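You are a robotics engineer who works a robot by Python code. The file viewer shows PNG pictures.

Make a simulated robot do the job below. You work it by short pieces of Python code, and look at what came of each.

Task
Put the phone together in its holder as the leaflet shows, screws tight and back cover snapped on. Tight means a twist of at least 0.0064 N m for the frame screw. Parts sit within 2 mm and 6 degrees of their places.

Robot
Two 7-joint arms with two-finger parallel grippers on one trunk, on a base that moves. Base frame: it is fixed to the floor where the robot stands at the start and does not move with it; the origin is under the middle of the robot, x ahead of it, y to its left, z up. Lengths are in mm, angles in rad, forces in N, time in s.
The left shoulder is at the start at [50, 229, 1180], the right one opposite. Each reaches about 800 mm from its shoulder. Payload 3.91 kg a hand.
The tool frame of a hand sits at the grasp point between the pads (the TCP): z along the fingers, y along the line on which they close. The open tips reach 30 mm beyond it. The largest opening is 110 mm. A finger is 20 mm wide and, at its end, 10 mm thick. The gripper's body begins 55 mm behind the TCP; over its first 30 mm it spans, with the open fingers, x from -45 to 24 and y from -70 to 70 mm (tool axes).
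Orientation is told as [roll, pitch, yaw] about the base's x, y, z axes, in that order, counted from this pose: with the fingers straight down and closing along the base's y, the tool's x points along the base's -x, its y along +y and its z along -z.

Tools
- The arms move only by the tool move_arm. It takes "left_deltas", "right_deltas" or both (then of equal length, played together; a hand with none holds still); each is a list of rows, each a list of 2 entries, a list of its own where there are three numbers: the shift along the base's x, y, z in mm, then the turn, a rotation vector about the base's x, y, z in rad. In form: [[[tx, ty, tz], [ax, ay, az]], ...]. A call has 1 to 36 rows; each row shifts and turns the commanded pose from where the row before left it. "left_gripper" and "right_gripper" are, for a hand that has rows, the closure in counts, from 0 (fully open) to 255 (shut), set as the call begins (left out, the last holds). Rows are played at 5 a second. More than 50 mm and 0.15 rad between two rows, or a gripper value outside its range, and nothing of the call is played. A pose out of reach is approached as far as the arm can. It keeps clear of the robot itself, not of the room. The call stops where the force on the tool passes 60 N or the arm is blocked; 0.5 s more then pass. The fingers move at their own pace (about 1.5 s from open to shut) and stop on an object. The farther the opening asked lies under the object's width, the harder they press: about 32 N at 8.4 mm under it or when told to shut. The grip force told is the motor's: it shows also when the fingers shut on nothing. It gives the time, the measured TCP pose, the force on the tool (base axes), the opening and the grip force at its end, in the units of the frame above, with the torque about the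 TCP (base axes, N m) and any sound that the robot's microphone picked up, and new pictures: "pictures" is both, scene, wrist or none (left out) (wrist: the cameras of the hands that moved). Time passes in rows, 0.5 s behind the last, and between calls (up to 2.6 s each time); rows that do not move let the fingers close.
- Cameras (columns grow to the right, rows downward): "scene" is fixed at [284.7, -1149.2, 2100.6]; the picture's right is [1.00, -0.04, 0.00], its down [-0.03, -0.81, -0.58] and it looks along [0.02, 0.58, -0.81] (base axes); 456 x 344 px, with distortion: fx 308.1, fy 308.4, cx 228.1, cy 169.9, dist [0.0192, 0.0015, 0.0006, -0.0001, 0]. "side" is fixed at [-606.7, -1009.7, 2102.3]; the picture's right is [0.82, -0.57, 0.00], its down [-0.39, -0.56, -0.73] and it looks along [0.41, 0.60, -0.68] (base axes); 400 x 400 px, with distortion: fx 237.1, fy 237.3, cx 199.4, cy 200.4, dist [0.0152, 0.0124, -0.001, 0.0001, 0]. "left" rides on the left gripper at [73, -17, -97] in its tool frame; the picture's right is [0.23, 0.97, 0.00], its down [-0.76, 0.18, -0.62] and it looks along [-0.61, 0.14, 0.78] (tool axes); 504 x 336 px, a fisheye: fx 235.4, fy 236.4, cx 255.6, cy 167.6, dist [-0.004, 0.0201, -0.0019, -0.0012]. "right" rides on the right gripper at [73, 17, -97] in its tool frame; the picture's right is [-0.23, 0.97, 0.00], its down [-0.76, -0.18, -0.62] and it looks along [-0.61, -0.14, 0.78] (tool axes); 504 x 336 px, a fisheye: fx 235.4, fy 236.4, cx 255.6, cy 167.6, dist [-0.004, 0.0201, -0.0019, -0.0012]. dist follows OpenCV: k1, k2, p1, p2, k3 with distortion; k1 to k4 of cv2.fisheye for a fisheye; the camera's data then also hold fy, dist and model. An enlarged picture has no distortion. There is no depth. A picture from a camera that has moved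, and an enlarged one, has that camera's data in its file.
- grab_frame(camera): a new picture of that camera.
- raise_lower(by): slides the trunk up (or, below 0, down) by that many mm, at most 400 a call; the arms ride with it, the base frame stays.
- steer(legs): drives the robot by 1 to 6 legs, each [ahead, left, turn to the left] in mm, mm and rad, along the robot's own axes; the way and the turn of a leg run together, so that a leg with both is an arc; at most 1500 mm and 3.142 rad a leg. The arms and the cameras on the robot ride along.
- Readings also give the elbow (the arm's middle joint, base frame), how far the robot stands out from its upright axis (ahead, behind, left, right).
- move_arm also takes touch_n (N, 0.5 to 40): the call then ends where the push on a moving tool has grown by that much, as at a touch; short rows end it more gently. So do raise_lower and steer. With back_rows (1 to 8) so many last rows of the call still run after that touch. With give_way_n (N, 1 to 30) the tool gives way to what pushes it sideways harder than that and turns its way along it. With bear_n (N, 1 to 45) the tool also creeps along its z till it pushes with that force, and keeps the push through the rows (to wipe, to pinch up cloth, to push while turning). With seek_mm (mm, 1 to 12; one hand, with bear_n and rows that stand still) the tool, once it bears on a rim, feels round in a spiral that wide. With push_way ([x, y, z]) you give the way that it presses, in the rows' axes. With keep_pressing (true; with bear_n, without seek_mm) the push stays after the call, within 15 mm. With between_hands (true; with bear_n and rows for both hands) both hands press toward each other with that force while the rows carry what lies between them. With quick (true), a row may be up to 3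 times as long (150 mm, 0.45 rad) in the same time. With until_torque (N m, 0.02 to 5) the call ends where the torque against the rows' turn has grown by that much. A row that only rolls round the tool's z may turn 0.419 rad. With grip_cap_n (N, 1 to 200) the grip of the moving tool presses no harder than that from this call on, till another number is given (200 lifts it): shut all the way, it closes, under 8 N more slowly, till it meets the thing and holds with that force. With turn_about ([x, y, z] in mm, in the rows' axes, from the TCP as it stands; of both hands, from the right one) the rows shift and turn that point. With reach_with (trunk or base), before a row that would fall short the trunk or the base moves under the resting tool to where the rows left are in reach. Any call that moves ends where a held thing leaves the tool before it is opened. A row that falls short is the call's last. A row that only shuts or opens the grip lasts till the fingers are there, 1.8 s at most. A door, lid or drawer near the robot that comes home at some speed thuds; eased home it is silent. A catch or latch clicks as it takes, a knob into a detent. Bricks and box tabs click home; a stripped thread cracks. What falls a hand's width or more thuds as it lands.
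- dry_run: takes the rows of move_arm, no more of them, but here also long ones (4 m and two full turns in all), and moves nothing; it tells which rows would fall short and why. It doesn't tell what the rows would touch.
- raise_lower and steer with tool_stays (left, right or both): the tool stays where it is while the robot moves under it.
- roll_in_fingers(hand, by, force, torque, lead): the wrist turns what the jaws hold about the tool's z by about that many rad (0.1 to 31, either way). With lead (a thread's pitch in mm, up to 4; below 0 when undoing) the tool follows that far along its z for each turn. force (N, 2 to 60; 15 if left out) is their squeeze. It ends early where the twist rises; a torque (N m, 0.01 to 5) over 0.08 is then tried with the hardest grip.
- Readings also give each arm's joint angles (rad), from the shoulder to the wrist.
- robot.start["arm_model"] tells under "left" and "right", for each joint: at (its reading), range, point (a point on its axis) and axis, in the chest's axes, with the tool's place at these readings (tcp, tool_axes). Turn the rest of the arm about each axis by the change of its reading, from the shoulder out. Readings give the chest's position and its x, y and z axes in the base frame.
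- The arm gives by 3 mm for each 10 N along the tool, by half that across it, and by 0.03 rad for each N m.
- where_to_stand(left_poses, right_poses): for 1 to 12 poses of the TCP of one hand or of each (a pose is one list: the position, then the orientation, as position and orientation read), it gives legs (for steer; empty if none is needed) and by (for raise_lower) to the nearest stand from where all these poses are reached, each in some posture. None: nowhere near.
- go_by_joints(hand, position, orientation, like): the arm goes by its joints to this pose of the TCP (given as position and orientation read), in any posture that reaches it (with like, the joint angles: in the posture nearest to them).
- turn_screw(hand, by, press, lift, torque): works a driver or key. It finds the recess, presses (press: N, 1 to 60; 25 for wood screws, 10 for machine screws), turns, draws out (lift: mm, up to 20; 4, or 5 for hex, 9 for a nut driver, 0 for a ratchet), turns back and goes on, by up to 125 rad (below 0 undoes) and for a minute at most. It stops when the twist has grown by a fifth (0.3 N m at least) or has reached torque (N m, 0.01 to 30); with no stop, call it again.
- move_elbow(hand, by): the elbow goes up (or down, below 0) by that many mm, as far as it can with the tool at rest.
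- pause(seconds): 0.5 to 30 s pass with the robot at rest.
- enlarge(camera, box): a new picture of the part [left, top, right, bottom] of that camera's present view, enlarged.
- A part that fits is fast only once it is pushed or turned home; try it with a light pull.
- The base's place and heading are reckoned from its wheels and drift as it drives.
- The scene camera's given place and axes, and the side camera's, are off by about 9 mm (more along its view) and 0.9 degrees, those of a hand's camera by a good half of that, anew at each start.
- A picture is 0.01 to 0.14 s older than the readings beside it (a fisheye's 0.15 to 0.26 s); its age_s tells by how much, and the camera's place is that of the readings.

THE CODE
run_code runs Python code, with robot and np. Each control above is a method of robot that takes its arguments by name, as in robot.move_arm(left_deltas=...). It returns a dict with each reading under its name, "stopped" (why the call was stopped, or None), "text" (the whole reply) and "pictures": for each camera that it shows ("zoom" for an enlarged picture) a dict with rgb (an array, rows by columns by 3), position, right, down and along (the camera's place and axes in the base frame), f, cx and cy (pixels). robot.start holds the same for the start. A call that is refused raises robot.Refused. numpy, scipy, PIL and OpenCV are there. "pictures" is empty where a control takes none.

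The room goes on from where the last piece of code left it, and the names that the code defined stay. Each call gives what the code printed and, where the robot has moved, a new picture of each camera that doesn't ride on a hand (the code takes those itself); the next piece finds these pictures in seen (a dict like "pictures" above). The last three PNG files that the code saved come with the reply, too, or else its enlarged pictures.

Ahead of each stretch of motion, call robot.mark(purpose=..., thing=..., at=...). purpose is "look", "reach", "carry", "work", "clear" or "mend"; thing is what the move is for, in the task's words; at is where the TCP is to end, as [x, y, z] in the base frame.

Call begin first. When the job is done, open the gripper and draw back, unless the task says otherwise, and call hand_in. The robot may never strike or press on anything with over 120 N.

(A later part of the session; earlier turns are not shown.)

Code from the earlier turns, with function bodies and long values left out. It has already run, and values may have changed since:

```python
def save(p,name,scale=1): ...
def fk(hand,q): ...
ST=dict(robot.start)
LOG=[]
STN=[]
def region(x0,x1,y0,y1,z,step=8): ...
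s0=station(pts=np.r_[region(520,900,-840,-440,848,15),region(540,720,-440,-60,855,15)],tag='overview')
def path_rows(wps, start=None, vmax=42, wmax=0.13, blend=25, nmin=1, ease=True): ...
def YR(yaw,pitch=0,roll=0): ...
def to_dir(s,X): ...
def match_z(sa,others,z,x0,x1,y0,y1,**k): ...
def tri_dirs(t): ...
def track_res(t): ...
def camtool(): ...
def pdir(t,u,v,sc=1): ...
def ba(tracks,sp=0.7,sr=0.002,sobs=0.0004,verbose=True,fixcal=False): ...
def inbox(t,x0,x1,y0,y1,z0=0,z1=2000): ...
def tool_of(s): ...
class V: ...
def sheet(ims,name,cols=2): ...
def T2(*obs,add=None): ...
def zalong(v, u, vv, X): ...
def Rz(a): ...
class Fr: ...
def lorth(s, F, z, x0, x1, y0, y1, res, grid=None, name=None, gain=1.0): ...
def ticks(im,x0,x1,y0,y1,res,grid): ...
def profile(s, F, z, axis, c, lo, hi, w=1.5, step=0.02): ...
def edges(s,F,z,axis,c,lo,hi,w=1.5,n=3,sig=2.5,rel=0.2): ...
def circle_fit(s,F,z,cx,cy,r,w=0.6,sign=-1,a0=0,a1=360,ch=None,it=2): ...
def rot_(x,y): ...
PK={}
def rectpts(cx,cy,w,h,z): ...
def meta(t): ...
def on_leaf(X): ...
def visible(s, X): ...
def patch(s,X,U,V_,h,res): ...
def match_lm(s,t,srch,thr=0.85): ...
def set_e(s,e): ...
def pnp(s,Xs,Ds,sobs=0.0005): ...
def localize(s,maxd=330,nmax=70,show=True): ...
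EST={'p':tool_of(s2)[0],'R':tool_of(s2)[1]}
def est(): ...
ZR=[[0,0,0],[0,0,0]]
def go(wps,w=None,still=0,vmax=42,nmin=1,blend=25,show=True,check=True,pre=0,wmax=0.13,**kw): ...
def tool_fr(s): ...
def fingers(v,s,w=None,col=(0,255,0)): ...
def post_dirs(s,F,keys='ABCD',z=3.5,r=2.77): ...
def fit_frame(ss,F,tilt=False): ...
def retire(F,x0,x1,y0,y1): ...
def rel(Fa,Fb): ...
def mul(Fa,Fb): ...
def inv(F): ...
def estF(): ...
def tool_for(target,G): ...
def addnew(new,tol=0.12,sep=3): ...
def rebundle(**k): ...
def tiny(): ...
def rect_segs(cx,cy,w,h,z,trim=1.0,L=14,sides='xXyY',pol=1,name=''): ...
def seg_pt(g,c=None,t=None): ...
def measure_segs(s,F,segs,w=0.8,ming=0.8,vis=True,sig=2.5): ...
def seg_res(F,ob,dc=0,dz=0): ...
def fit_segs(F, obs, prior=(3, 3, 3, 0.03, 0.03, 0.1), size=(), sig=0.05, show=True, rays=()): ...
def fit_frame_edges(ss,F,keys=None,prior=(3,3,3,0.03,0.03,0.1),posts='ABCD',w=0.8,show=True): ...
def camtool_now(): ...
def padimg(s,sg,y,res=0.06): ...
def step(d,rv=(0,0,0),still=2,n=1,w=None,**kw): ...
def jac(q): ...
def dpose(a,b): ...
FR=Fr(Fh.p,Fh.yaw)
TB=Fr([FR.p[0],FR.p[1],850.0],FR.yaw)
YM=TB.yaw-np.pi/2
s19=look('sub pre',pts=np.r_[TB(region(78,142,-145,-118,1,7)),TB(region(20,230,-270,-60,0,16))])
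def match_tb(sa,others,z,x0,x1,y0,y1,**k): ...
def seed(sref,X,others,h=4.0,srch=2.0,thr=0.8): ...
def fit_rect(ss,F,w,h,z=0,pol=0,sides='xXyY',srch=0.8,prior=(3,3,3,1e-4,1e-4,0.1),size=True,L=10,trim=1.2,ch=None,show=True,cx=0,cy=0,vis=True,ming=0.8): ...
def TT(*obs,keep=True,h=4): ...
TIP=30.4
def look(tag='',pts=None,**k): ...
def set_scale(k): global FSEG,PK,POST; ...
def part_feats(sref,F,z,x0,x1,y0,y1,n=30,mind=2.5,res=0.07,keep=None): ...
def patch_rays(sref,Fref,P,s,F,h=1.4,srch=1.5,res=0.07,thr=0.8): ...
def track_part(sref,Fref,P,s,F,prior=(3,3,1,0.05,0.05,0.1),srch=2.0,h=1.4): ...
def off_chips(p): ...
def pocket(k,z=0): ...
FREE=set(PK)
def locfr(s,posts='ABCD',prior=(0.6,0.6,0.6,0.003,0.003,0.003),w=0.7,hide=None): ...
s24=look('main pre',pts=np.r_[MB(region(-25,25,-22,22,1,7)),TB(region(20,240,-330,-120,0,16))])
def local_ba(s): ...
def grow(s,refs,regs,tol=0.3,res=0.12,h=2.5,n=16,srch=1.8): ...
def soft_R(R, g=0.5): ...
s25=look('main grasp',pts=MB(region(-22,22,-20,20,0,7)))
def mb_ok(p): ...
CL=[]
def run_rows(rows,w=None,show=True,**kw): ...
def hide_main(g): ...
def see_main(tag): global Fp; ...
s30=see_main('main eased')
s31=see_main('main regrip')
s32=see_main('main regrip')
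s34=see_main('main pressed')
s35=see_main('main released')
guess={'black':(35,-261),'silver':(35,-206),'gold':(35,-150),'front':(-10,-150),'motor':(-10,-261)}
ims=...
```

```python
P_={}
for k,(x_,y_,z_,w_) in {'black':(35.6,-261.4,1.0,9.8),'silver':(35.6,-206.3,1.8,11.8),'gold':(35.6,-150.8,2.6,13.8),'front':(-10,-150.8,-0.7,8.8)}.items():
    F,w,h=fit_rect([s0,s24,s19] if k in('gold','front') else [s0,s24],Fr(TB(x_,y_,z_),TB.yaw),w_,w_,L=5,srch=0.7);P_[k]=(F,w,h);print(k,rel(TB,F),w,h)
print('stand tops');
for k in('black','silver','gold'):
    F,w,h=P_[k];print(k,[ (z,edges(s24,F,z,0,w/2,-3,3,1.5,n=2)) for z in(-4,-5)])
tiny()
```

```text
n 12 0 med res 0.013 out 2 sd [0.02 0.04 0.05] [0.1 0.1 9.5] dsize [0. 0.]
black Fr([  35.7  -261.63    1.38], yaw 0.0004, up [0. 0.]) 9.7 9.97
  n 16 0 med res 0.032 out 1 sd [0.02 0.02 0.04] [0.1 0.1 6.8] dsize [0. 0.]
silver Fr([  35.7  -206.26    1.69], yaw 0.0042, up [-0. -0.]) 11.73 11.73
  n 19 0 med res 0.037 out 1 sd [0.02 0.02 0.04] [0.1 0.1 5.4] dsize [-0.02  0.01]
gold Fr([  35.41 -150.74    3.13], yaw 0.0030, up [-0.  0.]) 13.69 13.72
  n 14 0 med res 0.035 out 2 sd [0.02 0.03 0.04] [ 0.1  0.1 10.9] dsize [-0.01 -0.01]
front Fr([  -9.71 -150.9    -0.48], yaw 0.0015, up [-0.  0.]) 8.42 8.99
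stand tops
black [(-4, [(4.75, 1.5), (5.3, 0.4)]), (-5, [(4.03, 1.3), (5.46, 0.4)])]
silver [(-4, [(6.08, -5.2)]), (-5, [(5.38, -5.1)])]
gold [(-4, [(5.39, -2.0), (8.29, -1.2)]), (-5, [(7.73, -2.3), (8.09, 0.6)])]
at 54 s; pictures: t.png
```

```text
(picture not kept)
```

```python
F=P_['black'][0]
tgt=F(0,5.5,4+TIP)
robot.mark(purpose='reach',thing='black camera',at=(tgt-[0,0,6]).round(1).tolist())
c=est();c[0][2]+=0
go([(c[0]+[0,0,20],c[1]),(tgt+[0,0,18],YR(YM)),(tgt,YR(YM))],w=16,still=2,blend=12)
s36=look('black pre',pts=np.r_[F(region(-9,9,-9,9,0,6)),TB(region(-70,140,-320,-130,-3,18))])
grow(s36,[s0,s24],[(2,(20,52,-275,-135)),(0,(-25,5,-275,-135)),(-2,(-70,-35,-285,-125)),(1.8,(78,145,-195,-168)),(-4.5,(88,122,-318,-288))],h=3)
save(s36['full'],'a.png',2)
F,w,h=fit_rect([s0,s24,s36],F,9.75,9.75,L=5,srch=0.6);print(rel(TB,F),w,h)
v=fingers(V(s36,F(0,0,0),14,800,gain=1.8),s36).line(F(rectpts(0,0,w,h,0))).line(F(rectpts(0,0,w,h,-4.3)),(0,255,255));sheet([v],'b.png')
```

```text
t 56.4 p [632.3, -642.5, 888.3] o [0.001, -0.005, -1.656] F [-0.1, 0.4, 0.1] M [-0.01, 0.01, 0.04] w 15.9 g 0.0 chest [294.9, -219.1, 1180.1]  
st 36 lm 16/18 inl 15 med 0.29 e [ 1.46 -2.13 -1.55  2.2   0.11  1.47] sd [0.07 0.07 0.21 1.44 1.35 0.47] 
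   tool [ 633.17 -644.69  886.51] [-0.001  0.    -1.655]
   vs expected [ 1.33 -3.13  0.42  0.43  0.85  1.85]
  new 9 3
  local ba n 18 de [-0.01 -0.09 -0.29 -1.21 -1.27  0.51] sd [0.07 0.08 0.1  1.18 0.77 0.45] rms 0.26
  n 15 0 med res 0.017 out 0 sd [0.02 0.03 0.06] [0.1 0.1 8.4] dsize [ 0.04 -0.  ]
Fr([  35.61 -261.86    0.93], yaw -0.0028, up [0. 0.]) 10.15 9.74
at 56 s; pictures: scene, side, a.png, b.png
```

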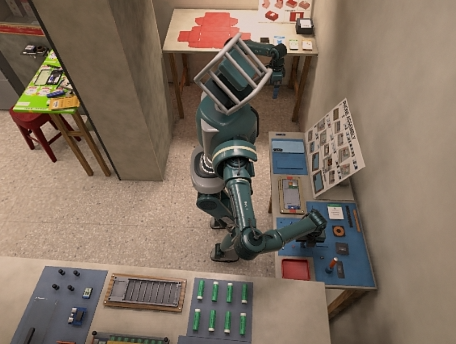

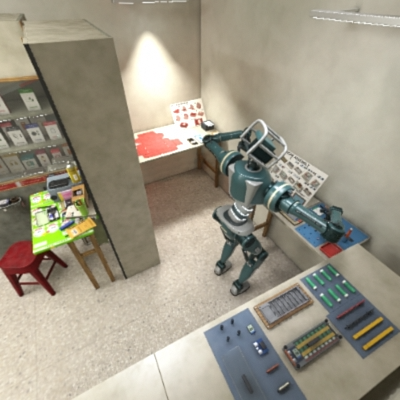

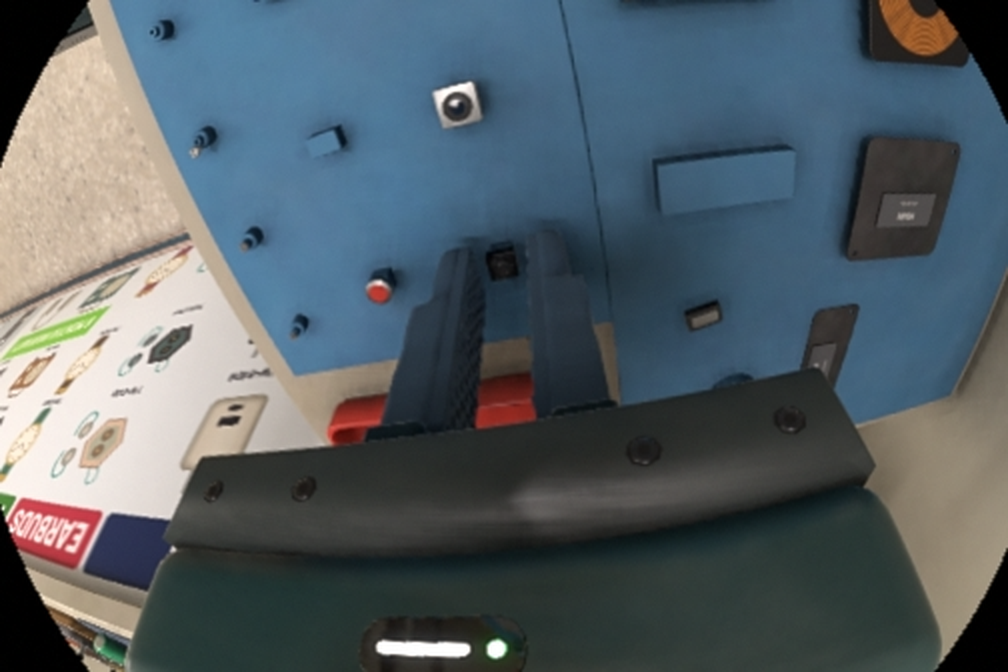

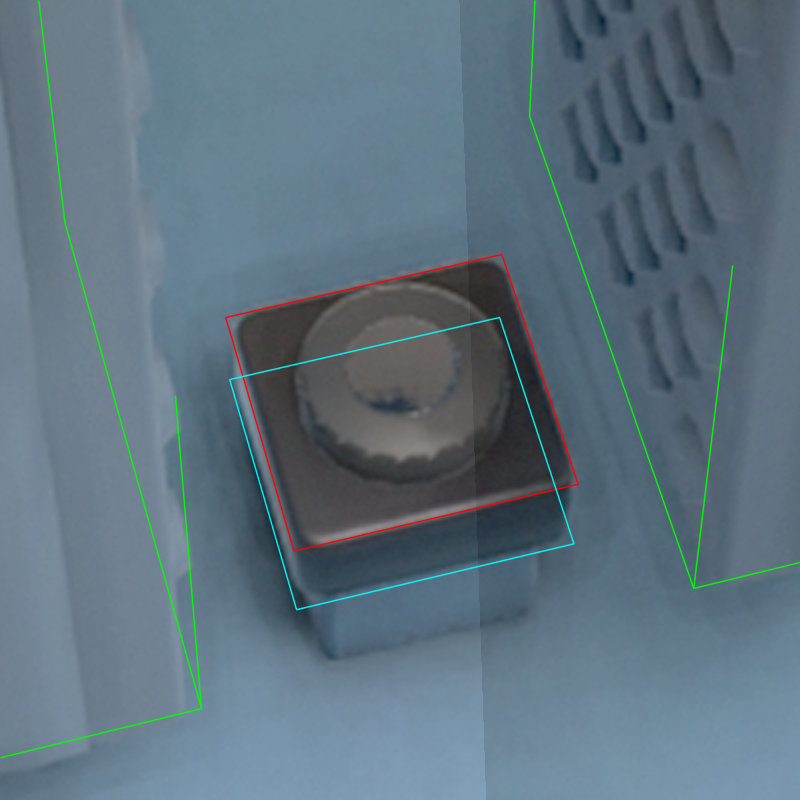

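```python
F=Fr(F(-0.15,0,0),TB.yaw);BK=F
go([(F(0,5.5,-1.75)-EST['R']@[0,0,TIP],EST['R'])],nmin=2,still=2)
s37=look('black grasp',pts=F(region(-9,9,-9,9,0,6)))
def box_feats(w,h): return np.array([[0,0,0],[w/2-1.2,h/2-1,0],[-w/2+1.2,h/2-1,0],[w/2-1.2,-h/2+1,0],[-w/2+1.2,-h/2+1,0]])
def lens_feats(r,z): return np.array([[0,r,z],[0,-r,z],[r*.7,r*.7,z],[-r*.7,r*.7,z],[r*.7,-r*.7,z],[-r*.7,-r*.7,z]])
BKP=np.r_[lens_feats(2.2,1.5),[[2.5,4.4,0],[-2.5,4.4,0]]]
Fp=track_part(s36,BK,BKP,s37,BK,prior=(3,3,0.05,0.003,0.003,0.02),h=1.6);print(rel(BK,Fp),'tips',Fp.inv(tool_fr(s37)(0,0,TIP)));tiny()
```

```text
t 57.3 p [630.8, -638.2, 881.0] o [-0.001, -0.005, -1.656] F [-0.7, -0.9, 0.9] M [0.01, 0.01, -0.03] w 15.9 g 0.0 chest [294.9, -219.2, 1180.1]  
st 37 lm 19/21 inl 18 med 0.28 e [ 1.02 -2.6  -1.23 -1.76 -3.    0.94] sd [0.04 0.05 0.07 0.9  0.61 0.28] 
   tool [ 631.1  -641.    878.81] [ 0.001 -0.003 -1.655]
   vs expected [-0.47  0.75 -1.08 -1.97  0.14 -0.19]
  n 0 7 med res 0.006 out 1 sd [0.02 0.04 0.05] [3.  3.  4.8] dsize []
Fr([ 0.02 -0.07  0.01], yaw 0.0027, up [0.    0.003]) tips [-0.535  6.223 -2.827]
at 57 s; pictures: scene, side, t.png
```

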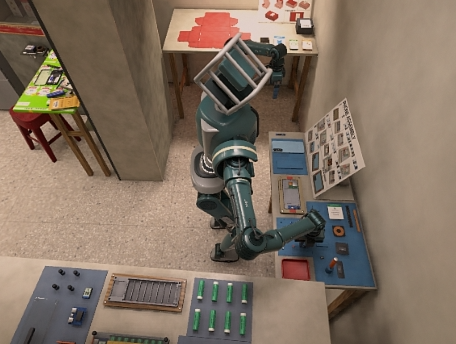

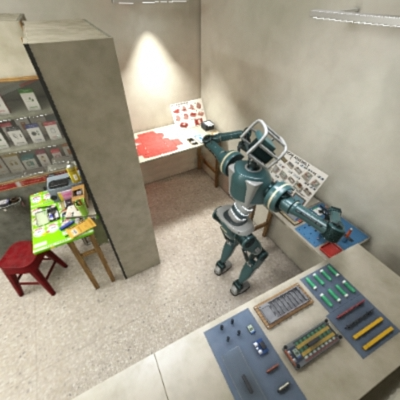

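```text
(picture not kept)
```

```python
def lim(Fq,dz=0): return Fr(Fq(0,0,dz),Fq.yaw)
BIAS={}
def carry(name,G,target,thing,up=22,over=14,R=None,lift_off=(0,0)):
    c=est()
    if R is None: R=soft_R(tool_for(target,G)[1])
    p=target.p-R@G.p
    robot.mark(purpose='carry',thing=thing,at=(p-[0,0,2]).round(1).tolist())
    zt=max(c[0][2]+up,p[2]+over)
    go([(np.r_[c[0][:2]+lift_off,zt],c[1]),(np.r_[p[:2],max(zt-6,p[2]+over)],R),(p,R)],still=2,blend=12)
def hide_near(name,m=3):
    cx,cy,w,h=PK[name]
    def f(g):
        P=seg_pt(g);return g['name']==name or (abs(P[0]-cx)<w/2+1 and cy-h/2-6<P[1]<cy+h/2)
    return f
def see(name,sref,Fref,P,G,tag='',reg=None,h=1.6,zsd=0.05,tilt=0.01,img=True,wh=None,srch=2.0):
    global Fp
    cx,cy,w_,h_=PK[name]
    reg=reg or ((-40,40,15,86) if cy>20 else (-40,40,-88,10))
    s=look(name+' '+tag,pts=FR(region(*reg,2,9)))
    locfr(s,hide=hide_near(name),prior=(0.4,0.4,0.3,0.0012,0.0012,0.0015))
    Fp=track_part(sref,Fref,P,s,mul(tool_fr(s),G) if G.__class__ is Fr else G(),prior=(3,3,zsd,tilt,tilt,0.1),h=h,srch=srch)
    print('PART vs pocket',rel(pocket(name),Fp),'tips',pocket(name).inv(tool_fr(s)(0,0,TIP)).round(2))
    if img:
        v=V(s,pocket(name)(0,0,1),max(w_,h_)*0.6+12,800,gain=1.5).line(FR(rectpts(*PK[name],0)),(0,255,0))
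        if wh: v.line(Fp(rectpts(0,0,wh[0],wh[1],0))).line(Fp(rectpts(0,0,wh[0],wh[1],-wh[2])),(0,255,255))
        sheet([v],'b.png')
    else: tiny()
    return s
run_rows([ZR,ZR],w=7.8)
retire(BK,-8,8,-8,8)
G=rel(tool_fr(s37),Fr(BK(-0.45,0,0),BK.yaw))
if ST['right_grip_force']>3:
    carry('black',G,Fr(pocket('black',4.1+2.6).p+[0.5,-1.5,0],FR.yaw),'black camera',up=26)
    s38=see('black',s37,BK,BKP,G,'over',wh=(9.8,9.8,4.1),zsd=0.3)
```

```text
t 58.3 p [630.8, -638.3, 881.1] o [-0.001, -0.005, -1.656] F [0.0, 0.3, -0.8] M [0.04, 0.01, -0.02] w 9.2 g 19.3 chest [294.9, -219.2, 1180.1]  
t 60.6 p [596.4, -328.3, 891.5] o [-0.001, -0.005, -1.656] F [-0.4, -0.2, 0.1] M [0.0, 0.0, 0.02] w 9.2 g 18.7 chest [293.8, -219.3, 1181.7]  
st 38 lm 21/25 inl 17 med 0.60 e [ 0.13  1.57  1.09 -0.53  1.48  2.19] sd [0.07 0.07 0.11 1.01 1.04 0.45] 
   tool [ 595.35 -329.66  890.12] [-0.002 -0.004 -1.655]
   vs expected [-0.29  5.16 -0.7  -0.56  2.55 -0.86]
  n 29 1 med res 0.019 out 0 sd [0.03 0.04 0.08] [0.9 1.  0.4] dsize []
  frame fix Fr([ 0.03 -0.13 -0.07], yaw 0.0001, up [-0.  0.])
  lost part 0
PART vs pocket Fr([-0.2   3.78  6.11], yaw -0.0012, up [0.003 0.   ]) tips [-0.28  9.93  3.27]
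at 61 s; pictures: scene, side, b.png
```

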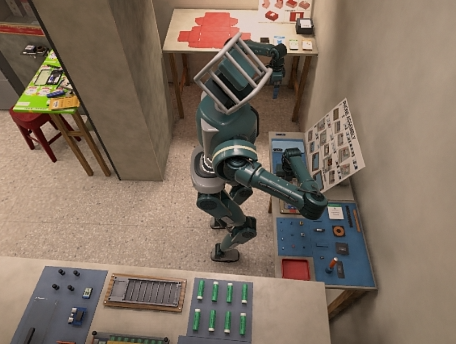

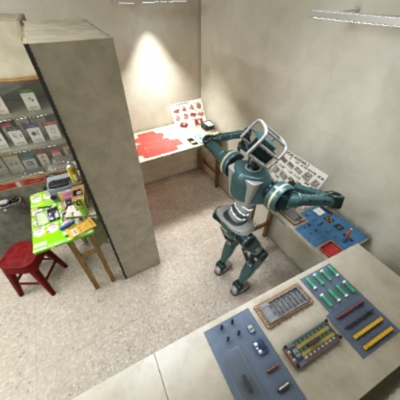

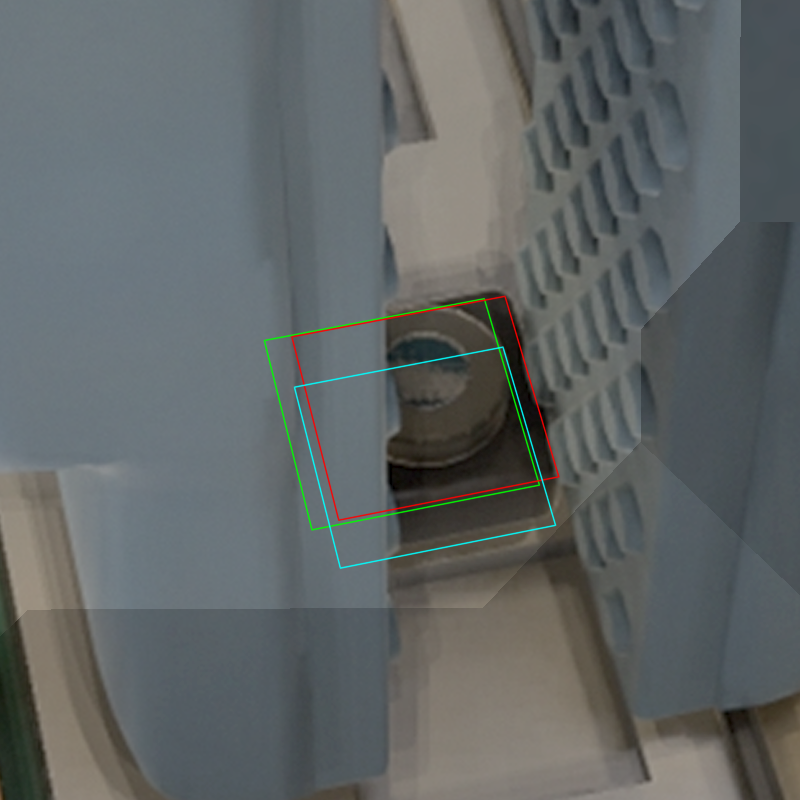

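```python
def held_edges(s,F,h,H,lo,hi,w=0.9):
    return edges(s,F,0,1,-h/2,lo,hi,w),edges(s,F,0,1,h/2,lo,hi,w),edges(s,F,-H,1,h/2,lo,hi,w)
print('ref',held_edges(s37,BK,9.8,4.1,-3.8,-1))
Fp=mul(tool_fr(s38),G);print('now',held_edges(s38,Fp,9.8,4.1,-3.8,-1))
sheet([lorth(s37,BK,0,-8,8,-8,10,0.03,2,gain=2),lorth(s38,Fp,0,-8,8,-8,10,0.03,2,gain=2)],'a.png')
```

```text
ref ([(-5.21, 1.6), (-4.96, -6.3), (-4.69, 1.4)], [(4.48, 5.1), (4.78, -5.4)], [(4.66, 3.0)])
now ([(-5.33, -6.1), (-5.0, 1.3)], [(4.21, 1.1), (4.96, -0.2), (5.49, 0.4)], [(4.29, 2.6), (5.42, 2.0), (5.68, -2.2)])
at 61 s; pictures: a.png
```

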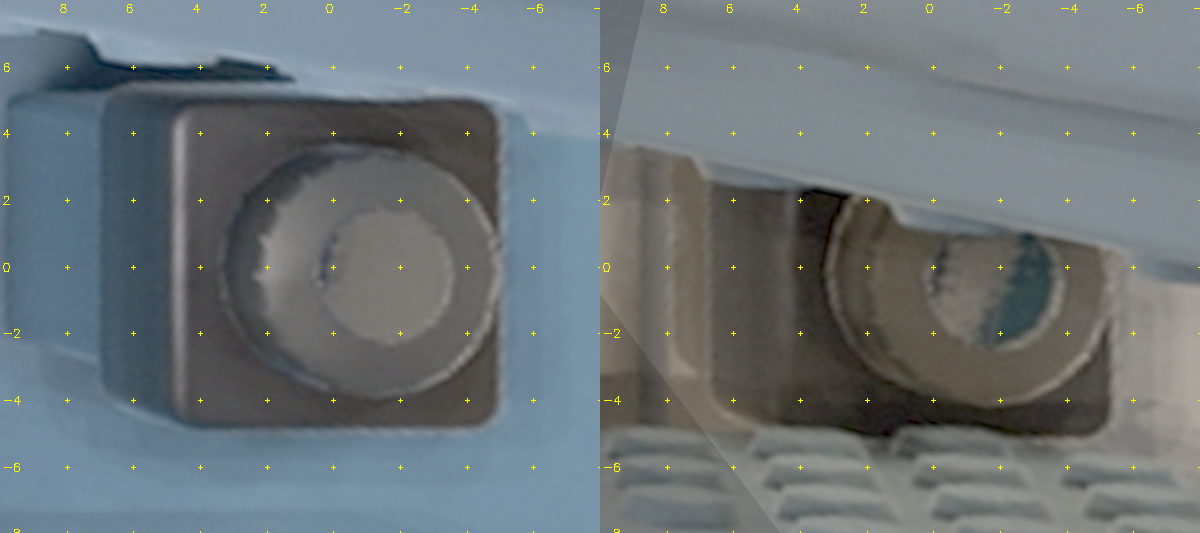

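```python
G=rel(tool_fr(s38),Fr(Fp(-0.15,-0.18,0.3),R=Fp.R))
def hide_near(name,m=3):
    cx,cy,w,h=PK[name]
    def f(g):
        P=seg_pt(g);return g['name']==name or (abs(P[0]-cx)<w/2+1 and cy-h/2-6<P[1]<cy+h/2)
    return f
def see_held(name,G,wh,tag='',reg=None,img=True,tgt=None,gain=1.6):
    global Fp
    tg=tgt or pocket(name);c=FR.inv(tg.p)
    reg=reg or ((-40,40,15,86) if c[1]>20 else (-40,40,-88,10))
    s=look(name+' '+tag,pts=FR(region(*reg,2,9)))
    if FREE: locfr(s,hide=hide_near(name) if name in PK else None,prior=(0.4,0.4,0.3,0.0012,0.0012,0.0015))
    Fp=mul(tool_fr(s),G)
    print('PART vs place',rel(tg,Fp),'bottom',tg.inv(Fp(0,0,-wh[2])).round(2),'tips',tg.inv(tool_fr(s)(0,0,TIP)).round(2))
    if img:
        v=V(s,tg(0,0,1),max(wh[:2])*0.6+9,800,gain=gain)
        if name in PK: v.line(FR(rectpts(*PK[name],0)),(0,255,0))
        v.line(Fp(rectpts(0,0,wh[0],wh[1],0))).line(Fp(rectpts(0,0,wh[0],wh[1],-wh[2])),(0,255,255))
        sheet([v],'b.png')
    else: tiny()
    return s
def bottom_to(G,H,tg,z,gain=1.0):
    b=mul(estF(),G)(0,0,-H);d=tg(0,0,z)-b;return d*gain
d=bottom_to(G,4.1,pocket('black'),0.7);print(d)
step(d,n=2,still=3)
s39=see_held('black',G,(9.8,9.8,4.1))
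```

```text
[ 0.05  -3.615 -1.608]
t 61.7 p [594.8, -334.5, 891.3] o [-0.001, -0.005, -1.656] F [-1.4, -0.2, -0.8] M [0.02, -0.01, 0.03] w 9.2 g 18.9 chest [293.8, -219.5, 1181.7]  
st 39 lm 23/28 inl 19 med 0.73 e [ 0.27  0.93 -0.25  0.04 -0.31  2.27] sd [0.06 0.06 0.11 0.91 0.94 0.39] 
   tool [ 594.32 -335.4   889.99] [-0.002 -0.003 -1.654]
   vs expected [-1.08 -2.25  1.38  0.42 -0.72  1.27]
  n 31 1 med res 0.022 out 0 sd [0.03 0.03 0.08] [1.  1.  0.4] dsize []
  frame fix Fr([ 0.01 -0.11  0.05], yaw -0.0000, up [-0.     0.001])
PART vs place Fr([-0.86 -2.22  6.19], yaw 0.0001, up [ 0.003 -0.001]) bottom [-0.87 -2.22  2.09] tips [-0.8   4.11  3.06]
at 62 s; pictures: scene, side, b.png
```

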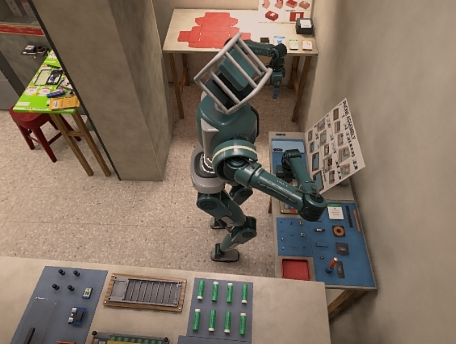

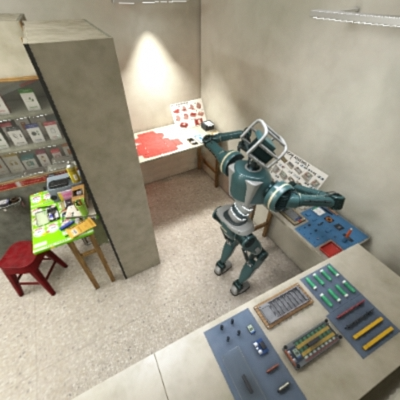

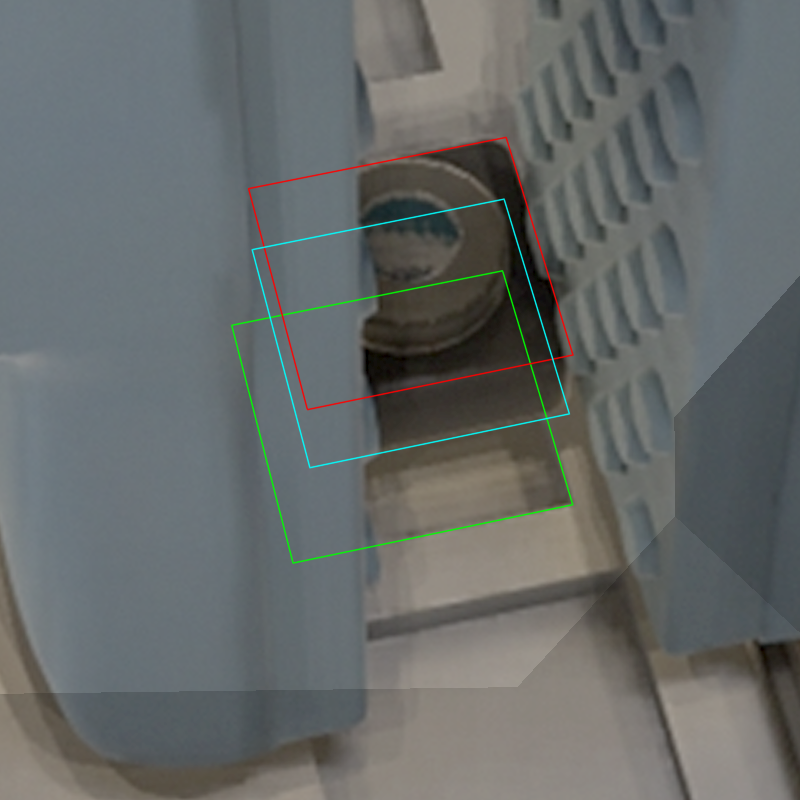

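```python
def history(n0=0):
    c=np.zeros(3);out=[]
    for k,call in enumerate(CL):
        c=c+np.sum([r[0] for r in call['rows']],0)
        L=[l for l in LOG if l['time_s']==call['t']][-1];ss=[s for s in STN if s['full']['t']==call['t'] and s['cam']=='right']
        out.append((call['t'],c.copy(),np.array(L['right_position']),tool_of(ss[-1])[0] if ss else None,L,call))
    c0=np.mean([o[2]-o[1] for o in out[:6]],0)
    for t,c,rd,tr,L,call in out[n0:]:
        p,_,_=fk('right',L['right_joint angles']);pw=np.array([295.0,-219,L['chest position'][2]])+Rz(0.0083)@p
        print(t,'cmd',(c+c0).round(2),'read-cmd',(rd-c-c0).round(1),'fk-cmd',(pw-c-c0).round(1),'true-cmd',None if tr is None else (tr-c-c0).round(2),'n',len(call['rows']),'Fz',L['right_force'][2],'chest',L['chest position'])
history()
```

```text
47.3 cmd [ 635.41 -327.01  889.77] read-cmd [1.2 0.3 0.7] fk-cmd [0.8 0.1 0.9] true-cmd [ 0.21  0.61 -0.06] n 4 Fz 1.0 chest [295.0, -219.1, 1180.1]
48.2 cmd [ 637.01 -327.15  888.57] read-cmd [-0.8 -0.5  0.4] fk-cmd [ 0.6 -0.7  0.1] true-cmd [-0.38 -0.38 -0.92] n 4 Fz 0.3 chest [294.9, -219.2, 1180.1]
49.1 cmd [ 637.4  -327.18  889.67] read-cmd [ 0.4 -0.2 -0.8] fk-cmd [ 0.  -0.  -0.5] true-cmd [ 0.35  0.14 -1.36] n 4 Fz -0.3 chest [295.0, -219.1, 1180.1]
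49.7 cmd [ 637.4  -327.18  889.67] read-cmd [ 0.1 -0.2 -0.9] fk-cmd [ 0.  -0.  -0.5] true-cmd None n 1 Fz -0.1 chest [294.9, -219.1, 1180.1]
50.8 cmd [ 636.64 -329.12  889.67] read-cmd [-0.7  1.1  0. ] fk-cmd [1.  1.1 0.9] true-cmd [ 0.09  1.25 -0.3 ] n 5 Fz 1.3 chest [295.0, -219.1, 1180.1]
51.7 cmd [ 636.94 -329.15  887.97] read-cmd [-0.1 -0.6  0.4] fk-cmd [-0.   0.8  0.9] true-cmd [-0.11  0.72 -0.36] n 4 Fz 0.4 chest [295.0, -219.0, 1180.1]
52.6 cmd [ 636.94 -329.15  891.97] read-cmd [0.6 0.4 0.6] fk-cmd [0.4 0.2 0.1] true-cmd [ 0.14  0.31 -0.88] n 4 Fz -0.3 chest [295.0, -219.2, 1180.1]
53.2 cmd [ 635.27 -331.01  892.97] read-cmd [-0.1  1.2  0.6] fk-cmd [0.  0.4 0.6] true-cmd None n 2 Fz 0.8 chest [294.9, -219.2, 1180.1]
54.1 cmd [ 635.27 -331.01  888.37] read-cmd [0.3 1.1 2.1] fk-cmd [1.4 0.7 1.3] true-cmd None n 4 Fz 3.5 chest [294.7, -219.2, 1180.2]
56.4 cmd [ 631.7  -641.87  886.97] read-cmd [ 0.6 -0.6  1.3] fk-cmd [ 0.5 -0.7  0.5] true-cmd [ 1.46 -2.91 -0.75] n 11 Fz 0.1 chest [294.9, -219.1, 1180.1]
57.3 cmd [ 630.11 -638.84  880.64] read-cmd [0.7 0.6 0.4] fk-cmd [ 0.1  0.2 -0.3] true-cmd [ 0.99 -2.16 -1.83] n 4 Fz 0.9 chest [294.9, -219.2, 1180.1]
58.3 cmd [ 630.11 -638.84  880.64] read-cmd [0.7 0.5 0.5] fk-cmd [0.7 0.2 0.2] true-cmd None n 2 Fz -0.8 chest [294.9, -219.2, 1180.1]
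60.6 cmd [ 594.65 -332.67  892.65] read-cmd [ 1.8  4.4 -1.1] fk-cmd [ 2.1  3.3 -1.9] true-cmd [ 0.7   3.13 -2.43] n 11 Fz 0.1 chest [293.8, -219.3, 1181.7]
61.7 cmd [ 594.7  -336.28  891.04] read-cmd [0.1 1.8 0.3] fk-cmd [ 0.5  1.1 -0.1] true-cmd [-0.37  0.95 -1.03] n 5 Fz -0.8 chest [293.8, -219.5, 1181.7]
at 62 s; pictures: none, as the robot has not moved
```

```python
def cmd_pos(t=None): return np.array([635.41,-327.01,887.17])+np.sum([r[0] for c in CL if t is None or c['t']<=t for r in c['rows']],0)+CMD_FIX
CMD_FIX=np.zeros(3)
BI=[]
def add_bias(s,sd=0.45): BI.append((tool_of(s)[0],tool_of(s)[0]-cmd_pos(s['full']['t']),sd,s['full']['t']))
for s in(s30,s31,s32,s34,s35,s39,s37): add_bias(s)
add_bias(s36,1.0)
def bias(p):
    X=np.array([b[0] for b in BI]);Y=np.array([b[1] for b in BI]);sd=np.array([b[2] for b in BI]);t=np.array([b[3] for b in BI]);c=np.array([620,-400,890.])
    def K(A,B,ta,tb):
        d2=((A[:,None]-B[None])**2).sum(-1);return 4+(A-c)@(B-c).T*0.01**2+0.6**2*np.exp(-d2/2/90**2)+0.2**2*np.exp(-np.abs(ta[:,None]-tb[None])/4)*np.exp(-d2/2/10**2)
    return (K(np.array([p]),X,np.array([ST['time_s']]),t)@np.linalg.solve(K(X,X,t,t)+np.diag(sd**2),Y))[0]
def sync():
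    c=cmd_pos();EST['p']=c+bias(c)
def aim(p): return np.array(p)-bias(np.array(p))-cmd_pos()
def trim(G,H,tg,z,s=None,still=3,n=None):
    b=Fr(EST['p'],R=EST['R']);p=tg(0,0,z)-mul(Fr([0,0,0],R=EST['R']),G)(0,0,-H);d=aim(p)
    print('trim',d.round(2));r=step(d,n=n or (2 if np.linalg.norm(d)>3 else 1),still=still);EST['p']=p;return r
trim(G,4.1,pocket('black'),0.7)
s40=see_held('black',G,(9.8,9.8,4.1));add_bias(s40);history(-2)
```

```text
trim [ 0.9   2.39 -1.52]
t 62.6 p [595.7, -333.3, 889.9] o [-0.001, -0.005, -1.656] F [1.1, 0.4, -0.2] M [0.0, 0.02, 0.0] w 9.2 g 18.6 chest [293.9, -219.4, 1181.7]  
st 40 lm 21/25 inl 17 med 0.52 e [-0.03  0.31  0.83 -0.47  0.74 -0.06] sd [0.06 0.06 0.11 0.98 0.97 0.41] 
   tool [ 595.77 -333.66  888.9 ] [-0.002 -0.001 -1.655]
   vs expected [ 0.39 -0.46  0.28  0.26 -0.56 -0.68]
  n 31 1 med res 0.019 out 0 sd [0.03 0.03 0.08] [1.  1.  0.4] dsize []
  frame fix Fr([ 0.01 -0.13 -0.17], yaw 0.0001, up [0. 0.])
PART vs place Fr([ 0.45 -0.29  5.25], yaw -0.0007, up [ 0.002 -0.002]) bottom [ 0.44 -0.28  1.15] tips [0.51 6.04 2.13]
61.7 cmd [ 594.7  -336.28  891.04] read-cmd [0.1 1.8 0.3] fk-cmd [ 0.5  1.1 -0.1] true-cmd [-0.37  0.95 -1.03] n 5 Fz -0.8 chest [293.8, -219.5, 1181.7]
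62.6 cmd [ 595.6  -333.89  889.52] read-cmd [0.1 0.6 0.4] fk-cmd [1.3 0.6 0.5] true-cmd [ 0.18  0.36 -0.44] n 4 Fz -0.2 chest [293.9, -219.4, 1181.7]
at 63 s; pictures: scene, side, b.png
```

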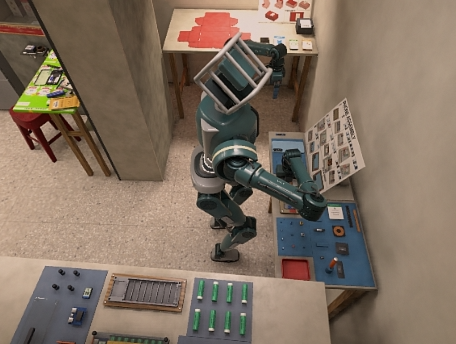

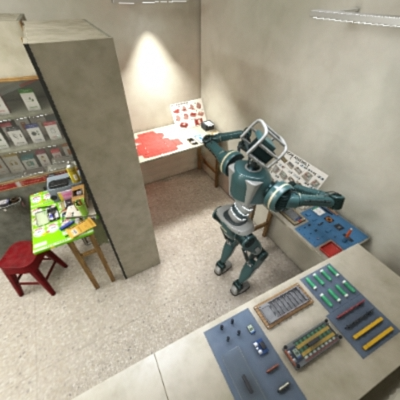

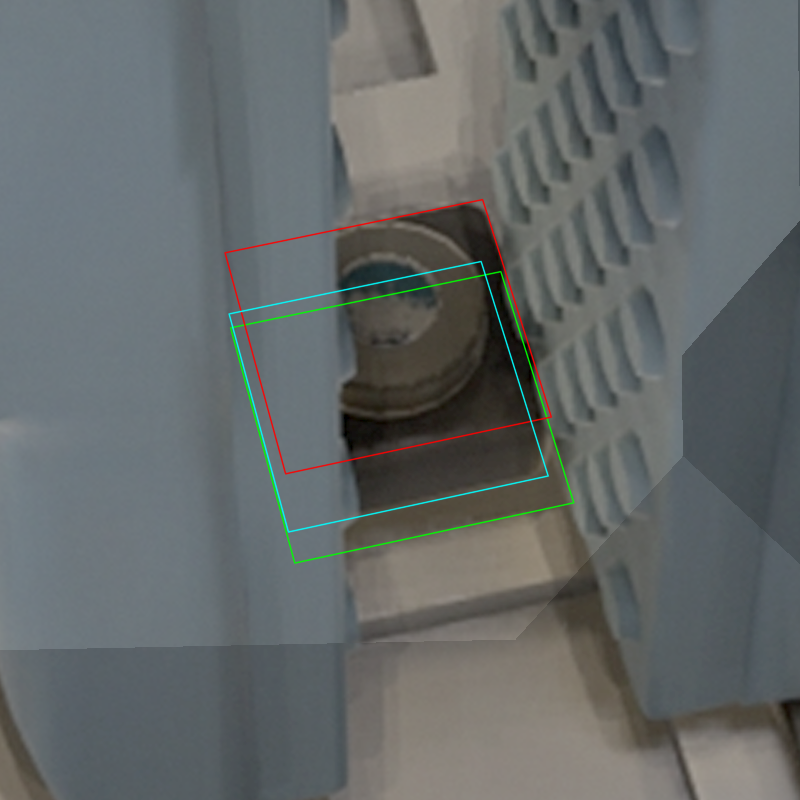

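```python
trim(G,4.1,pocket('black'),-0.2)
s41=see_held('black',G,(9.8,9.8,4.1));history(-1)
```

```text
trim [-0.18  0.13 -1.08]
t 63.5 p [595.6, -332.0, 888.0] o [-0.001, -0.005, -1.656] F [0.4, 0.0, 0.1] M [0.03, 0.01, -0.02] w 9.2 g 18.7 chest [293.8, -219.5, 1181.7]  
st 41 lm 20/24 inl 16 med 0.45 e [ 0.71 -0.65 -1.17  0.93 -0.94  3.47] sd [0.06 0.05 0.11 0.96 0.96 0.4 ] 
   tool [ 594.58 -333.5   887.95] [-0.002 -0.001 -1.655]
   vs expected [-0.79 -0.29  0.22 -0.16  0.65  0.65]
  n 31 1 med res 0.023 out 0 sd [0.03 0.03 0.08] [1.  1.  0.4] dsize []
  frame fix Fr([ 0.03 -0.11  0.  ], yaw 0.0002, up [0.    0.001])
PART vs place Fr([-0.79 -0.26  4.15], yaw -0.0002, up [ 0.002 -0.003]) bottom [-0.8  -0.25  0.05] tips [-0.73  6.08  1.04]
63.5 cmd [ 595.42 -333.76  888.44] read-cmd [ 0.2  1.8 -0.4] fk-cmd [0.4 0.  0.3] true-cmd [-0.87  0.35 -0.45] n 4 Fz 0.1 chest [293.8, -219.5, 1181.7]
at 64 s; pictures: scene, side, b.png
```

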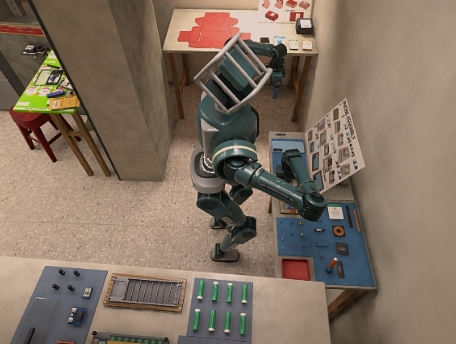

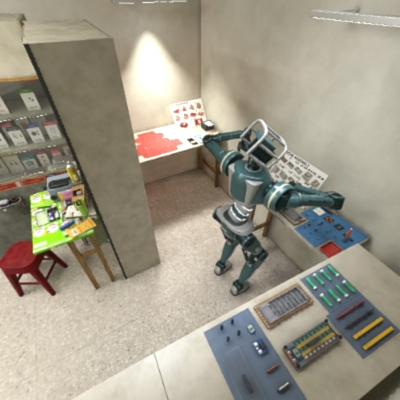

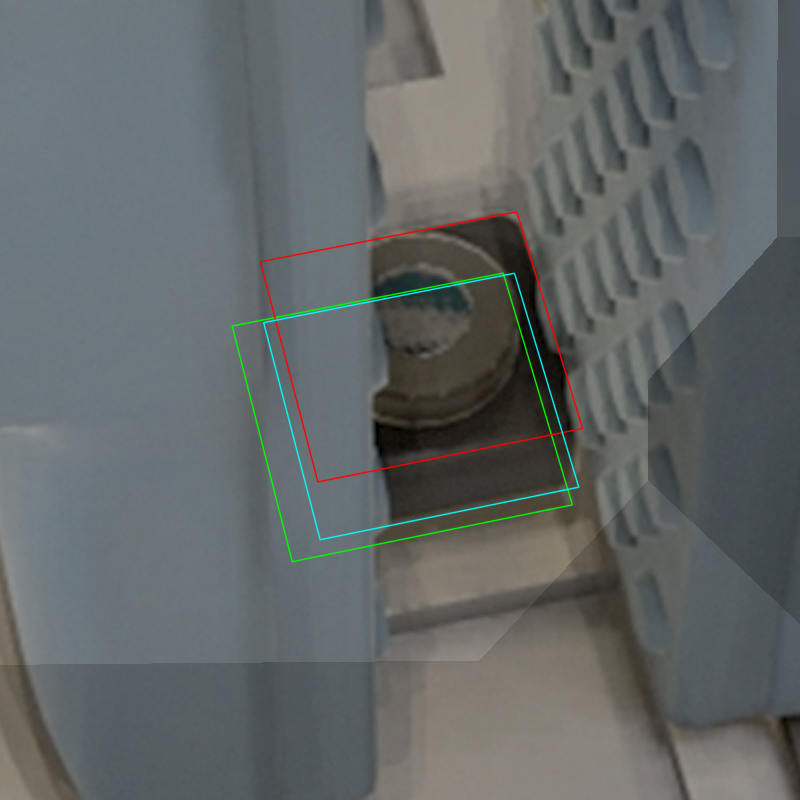

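```python
add_bias(s41)
step([0.5,0.25,0],FR.R@[0.008,0.012,0],still=3)
s42=see_held('black',G,(9.8,9.8,4.1));history(-1)
```

```text
t 64.4 p [594.7, -333.1, 887.6] o [-0.011, 0.006, -1.655] F [1.1, -0.6, -0.3] M [0.0, -0.01, 0.0] w 9.2 g 19.3 chest [293.9, -219.5, 1181.7]  
st 42 lm 21/25 inl 17 med 0.40 e [-0.41  1.19 -0.31  1.71  1.36  1.58] sd [0.06 0.05 0.1  0.96 0.92 0.39] 
   tool [ 595.88 -333.71  887.88] [-0.011  0.007 -1.655]
   vs expected [ 0.82 -0.54 -0.11 -1.12 -2.27  0.19]
  n 31 1 med res 0.019 out 0 sd [0.03 0.03 0.08] [1.  1.  0.4] dsize []
  frame fix Fr([-0.   -0.11 -0.15], yaw -0.0002, up [ 0.    -0.001])
PART vs place Fr([ 0.28 -0.13  4.12], yaw 0.0002, up [ 0.012 -0.009]) bottom [ 0.24 -0.1   0.02] tips [0.31 6.22 1.05]
64.4 cmd [ 595.92 -333.51  888.44] read-cmd [-1.2  0.4 -0.8] fk-cmd [0.7 0.2 0.8] true-cmd [-0.04 -0.07 -0.44] n 4 Fz -0.3 chest [293.9, -219.5, 1181.7]
at 64 s; pictures: scene, side, b.png
```

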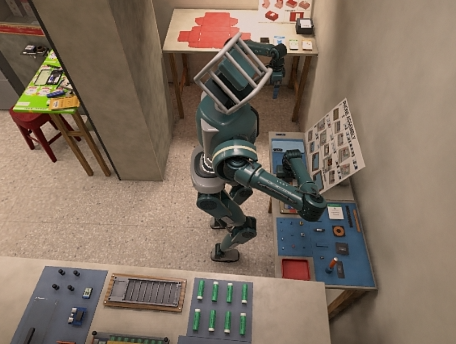

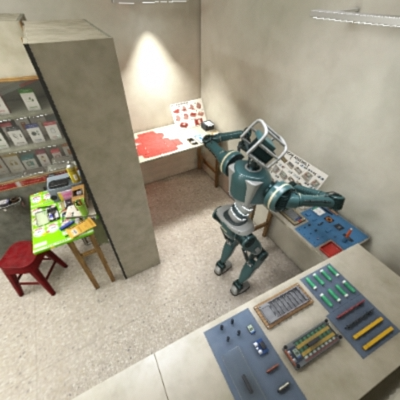

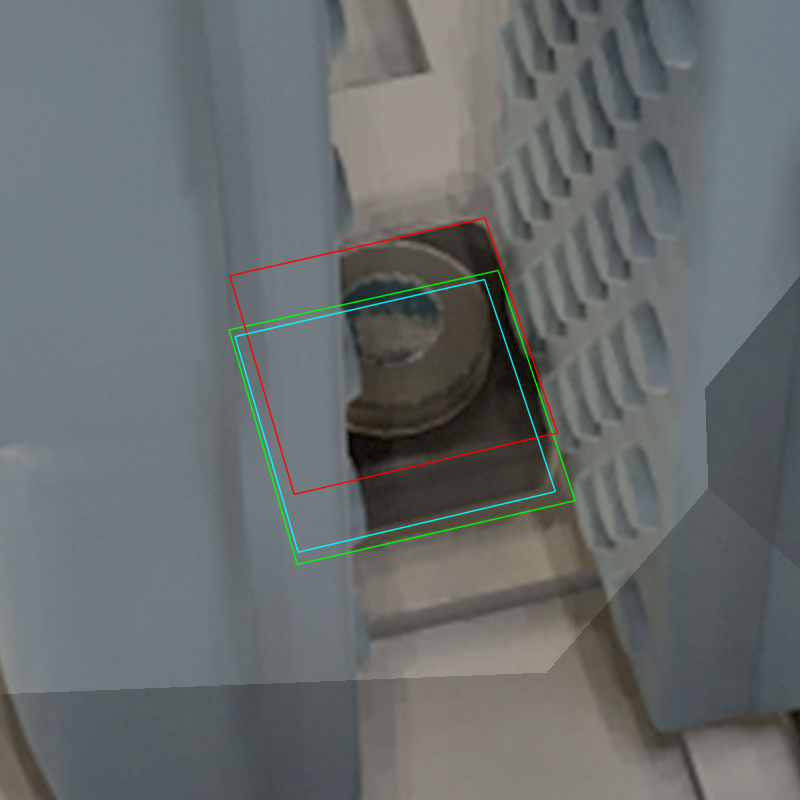

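```python
add_bias(s42)
robot.mark(purpose='clear',thing='black camera',at=EST['p'].round(1).tolist())
run_rows([ZR,ZR],w=13.5)
s43=look('black released',pts=FR(region(-40,40,15,86,2,9)));locfr(s43,hide=hide_near('black'),prior=(0.4,0.4,0.3,0.0012,0.0012,0.0015))
Fp=pocket('black',4.1-1.2)
print(held_edges(s43,Fp,9.8,2.9,-3.8,-1))
v=V(s43,pocket('black')(0,0,1),14,800,gain=1.6).line(FR(rectpts(*PK['black'],0)),(0,255,0)).line(Fp(rectpts(0,0,9.8,9.8,0)));sheet([v],'b.png')
```

```text
t 65.2 p [594.7, -333.2, 887.6] o [-0.011, 0.006, -1.655] F [-0.1, -0.3, -0.2] M [0.0, -0.01, -0.01] w 13.0 g 0.0 chest [293.8, -219.5, 1181.7]  
st 43 lm 20/24 inl 16 med 0.39 e [-0.34  1.1  -0.26  1.75  1.08  1.46] sd [0.06 0.05 0.11 0.95 0.95 0.39] 
   tool [ 595.86 -333.8   887.92] [-0.011  0.007 -1.655]
   vs expected [-0.03 -0.22 -0.07  0.67 -0.38 -0.39]
  n 30 1 med res 0.021 out 0 sd [0.03 0.03 0.09] [1.  1.  0.4] dsize []
  frame fix Fr([-0.02 -0.09 -0.12], yaw -0.0001, up [0. 0.])
([(-4.62, -6.7)], [(4.72, 1.0), (5.05, -0.6), (5.24, -0.6)], [(5.2, 6.2)])
at 65 s; pictures: scene, side, b.png
```

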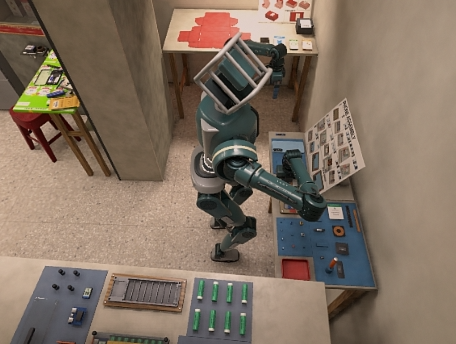

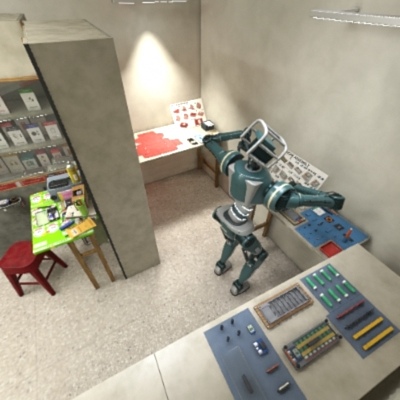

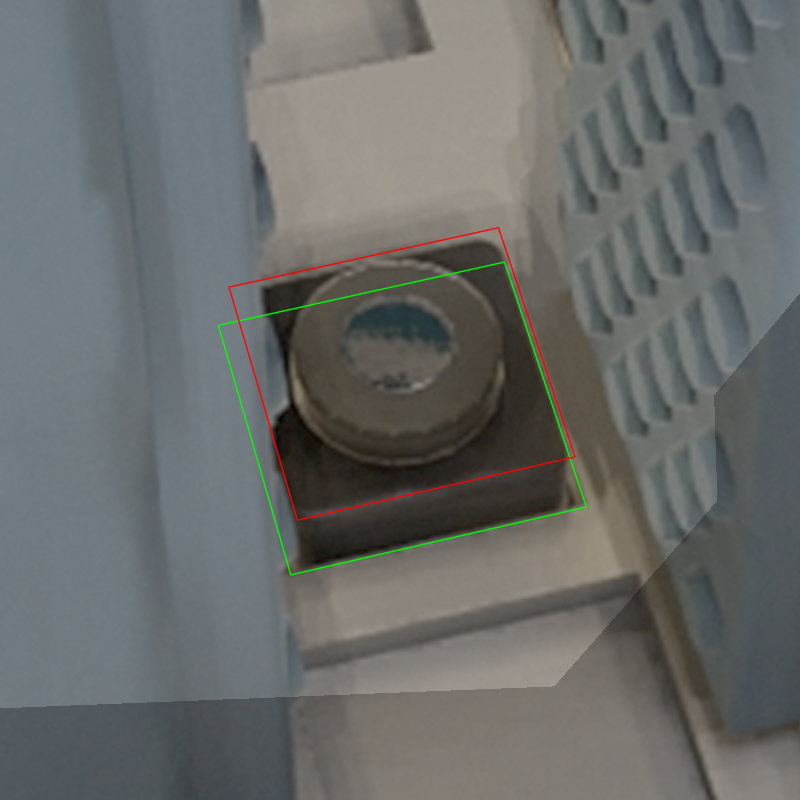

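```python
FREE.discard('black')
def go_true(wps,**k):
    # waypoints are wanted true poses; the known offset is allowed for
    c=cmd_pos();rows=path_rows([(np.array(p)-bias(np.array(p)),R) for p,R in wps],start=(c,EST['R']),vmax=k.pop('vmax',42),nmin=k.pop('nmin',1),blend=k.pop('blend',12))
    tail=k.pop('tail',None)
    if tail is not None:
        d=np.array(tail[0])-bias(np.array(tail[0]))-(np.array(wps[-1][0])-bias(np.array(wps[-1][0])));rows+=[[(d*f).tolist(),[0,0,0]] for f in tail[1]]
    if len(rows)>5 and k.pop('check',True):
        t=robot.dry_run(right_deltas=rows[:36])['text']
        if 'every row' not in t: print('DRY:',t);raise RuntimeError('reach')
    r=run_rows(rows+[ZR]*k.pop('still',0),k.pop('w',None),**k)
    if not r['stopped']: EST['p']=np.array(tail[0] if tail is not None else wps[-1][0],float)
    return r
def press(X,thing,side=1,clear=2.0,depth=1.8,yoff=0,w=None):
    # press on the point X (its top) with the finger on the tool's +y (side=1) or -y side
    R=EST['R'];off=R@np.array([yoff,side*(ST['right_gripper_width']/2+4.5),TIP]);p=np.array(X)-off;c=EST['p']
    robot.mark(purpose='work',thing=thing,at=p.round(1).tolist())
    rows=[[0,0,p[2]+clear+0.8-c[2]],np.r_[p[:2]-c[:2],0],[0,0,-(clear+0.8+depth)*0.6],[0,0,-(clear+0.8+depth)*0.4]]
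    e=aim(p-[0,0,depth])-np.sum(rows,0);rows[1]=rows[1]+e*[1,1,0];rows[3]=np.array(rows[3])+e*[0,0,1]
    return run_rows([[list(map(float,r)),[0,0,0]] for r in rows]+[ZR],w)
press(pocket('black')(0,0.3,4.5),'black camera',yoff=-5)
```

```text
t 66.3 p [584.8, -334.7, 891.1] o [-0.009, 0.004, -1.655] F [-0.9, -1.4, 4.7] M [-0.08, -0.05, -0.02] w 13.1 g 0.0 chest [293.3, -219.6, 1181.9]  ['heard: snap']
at 66 s; pictures: scene, side
```

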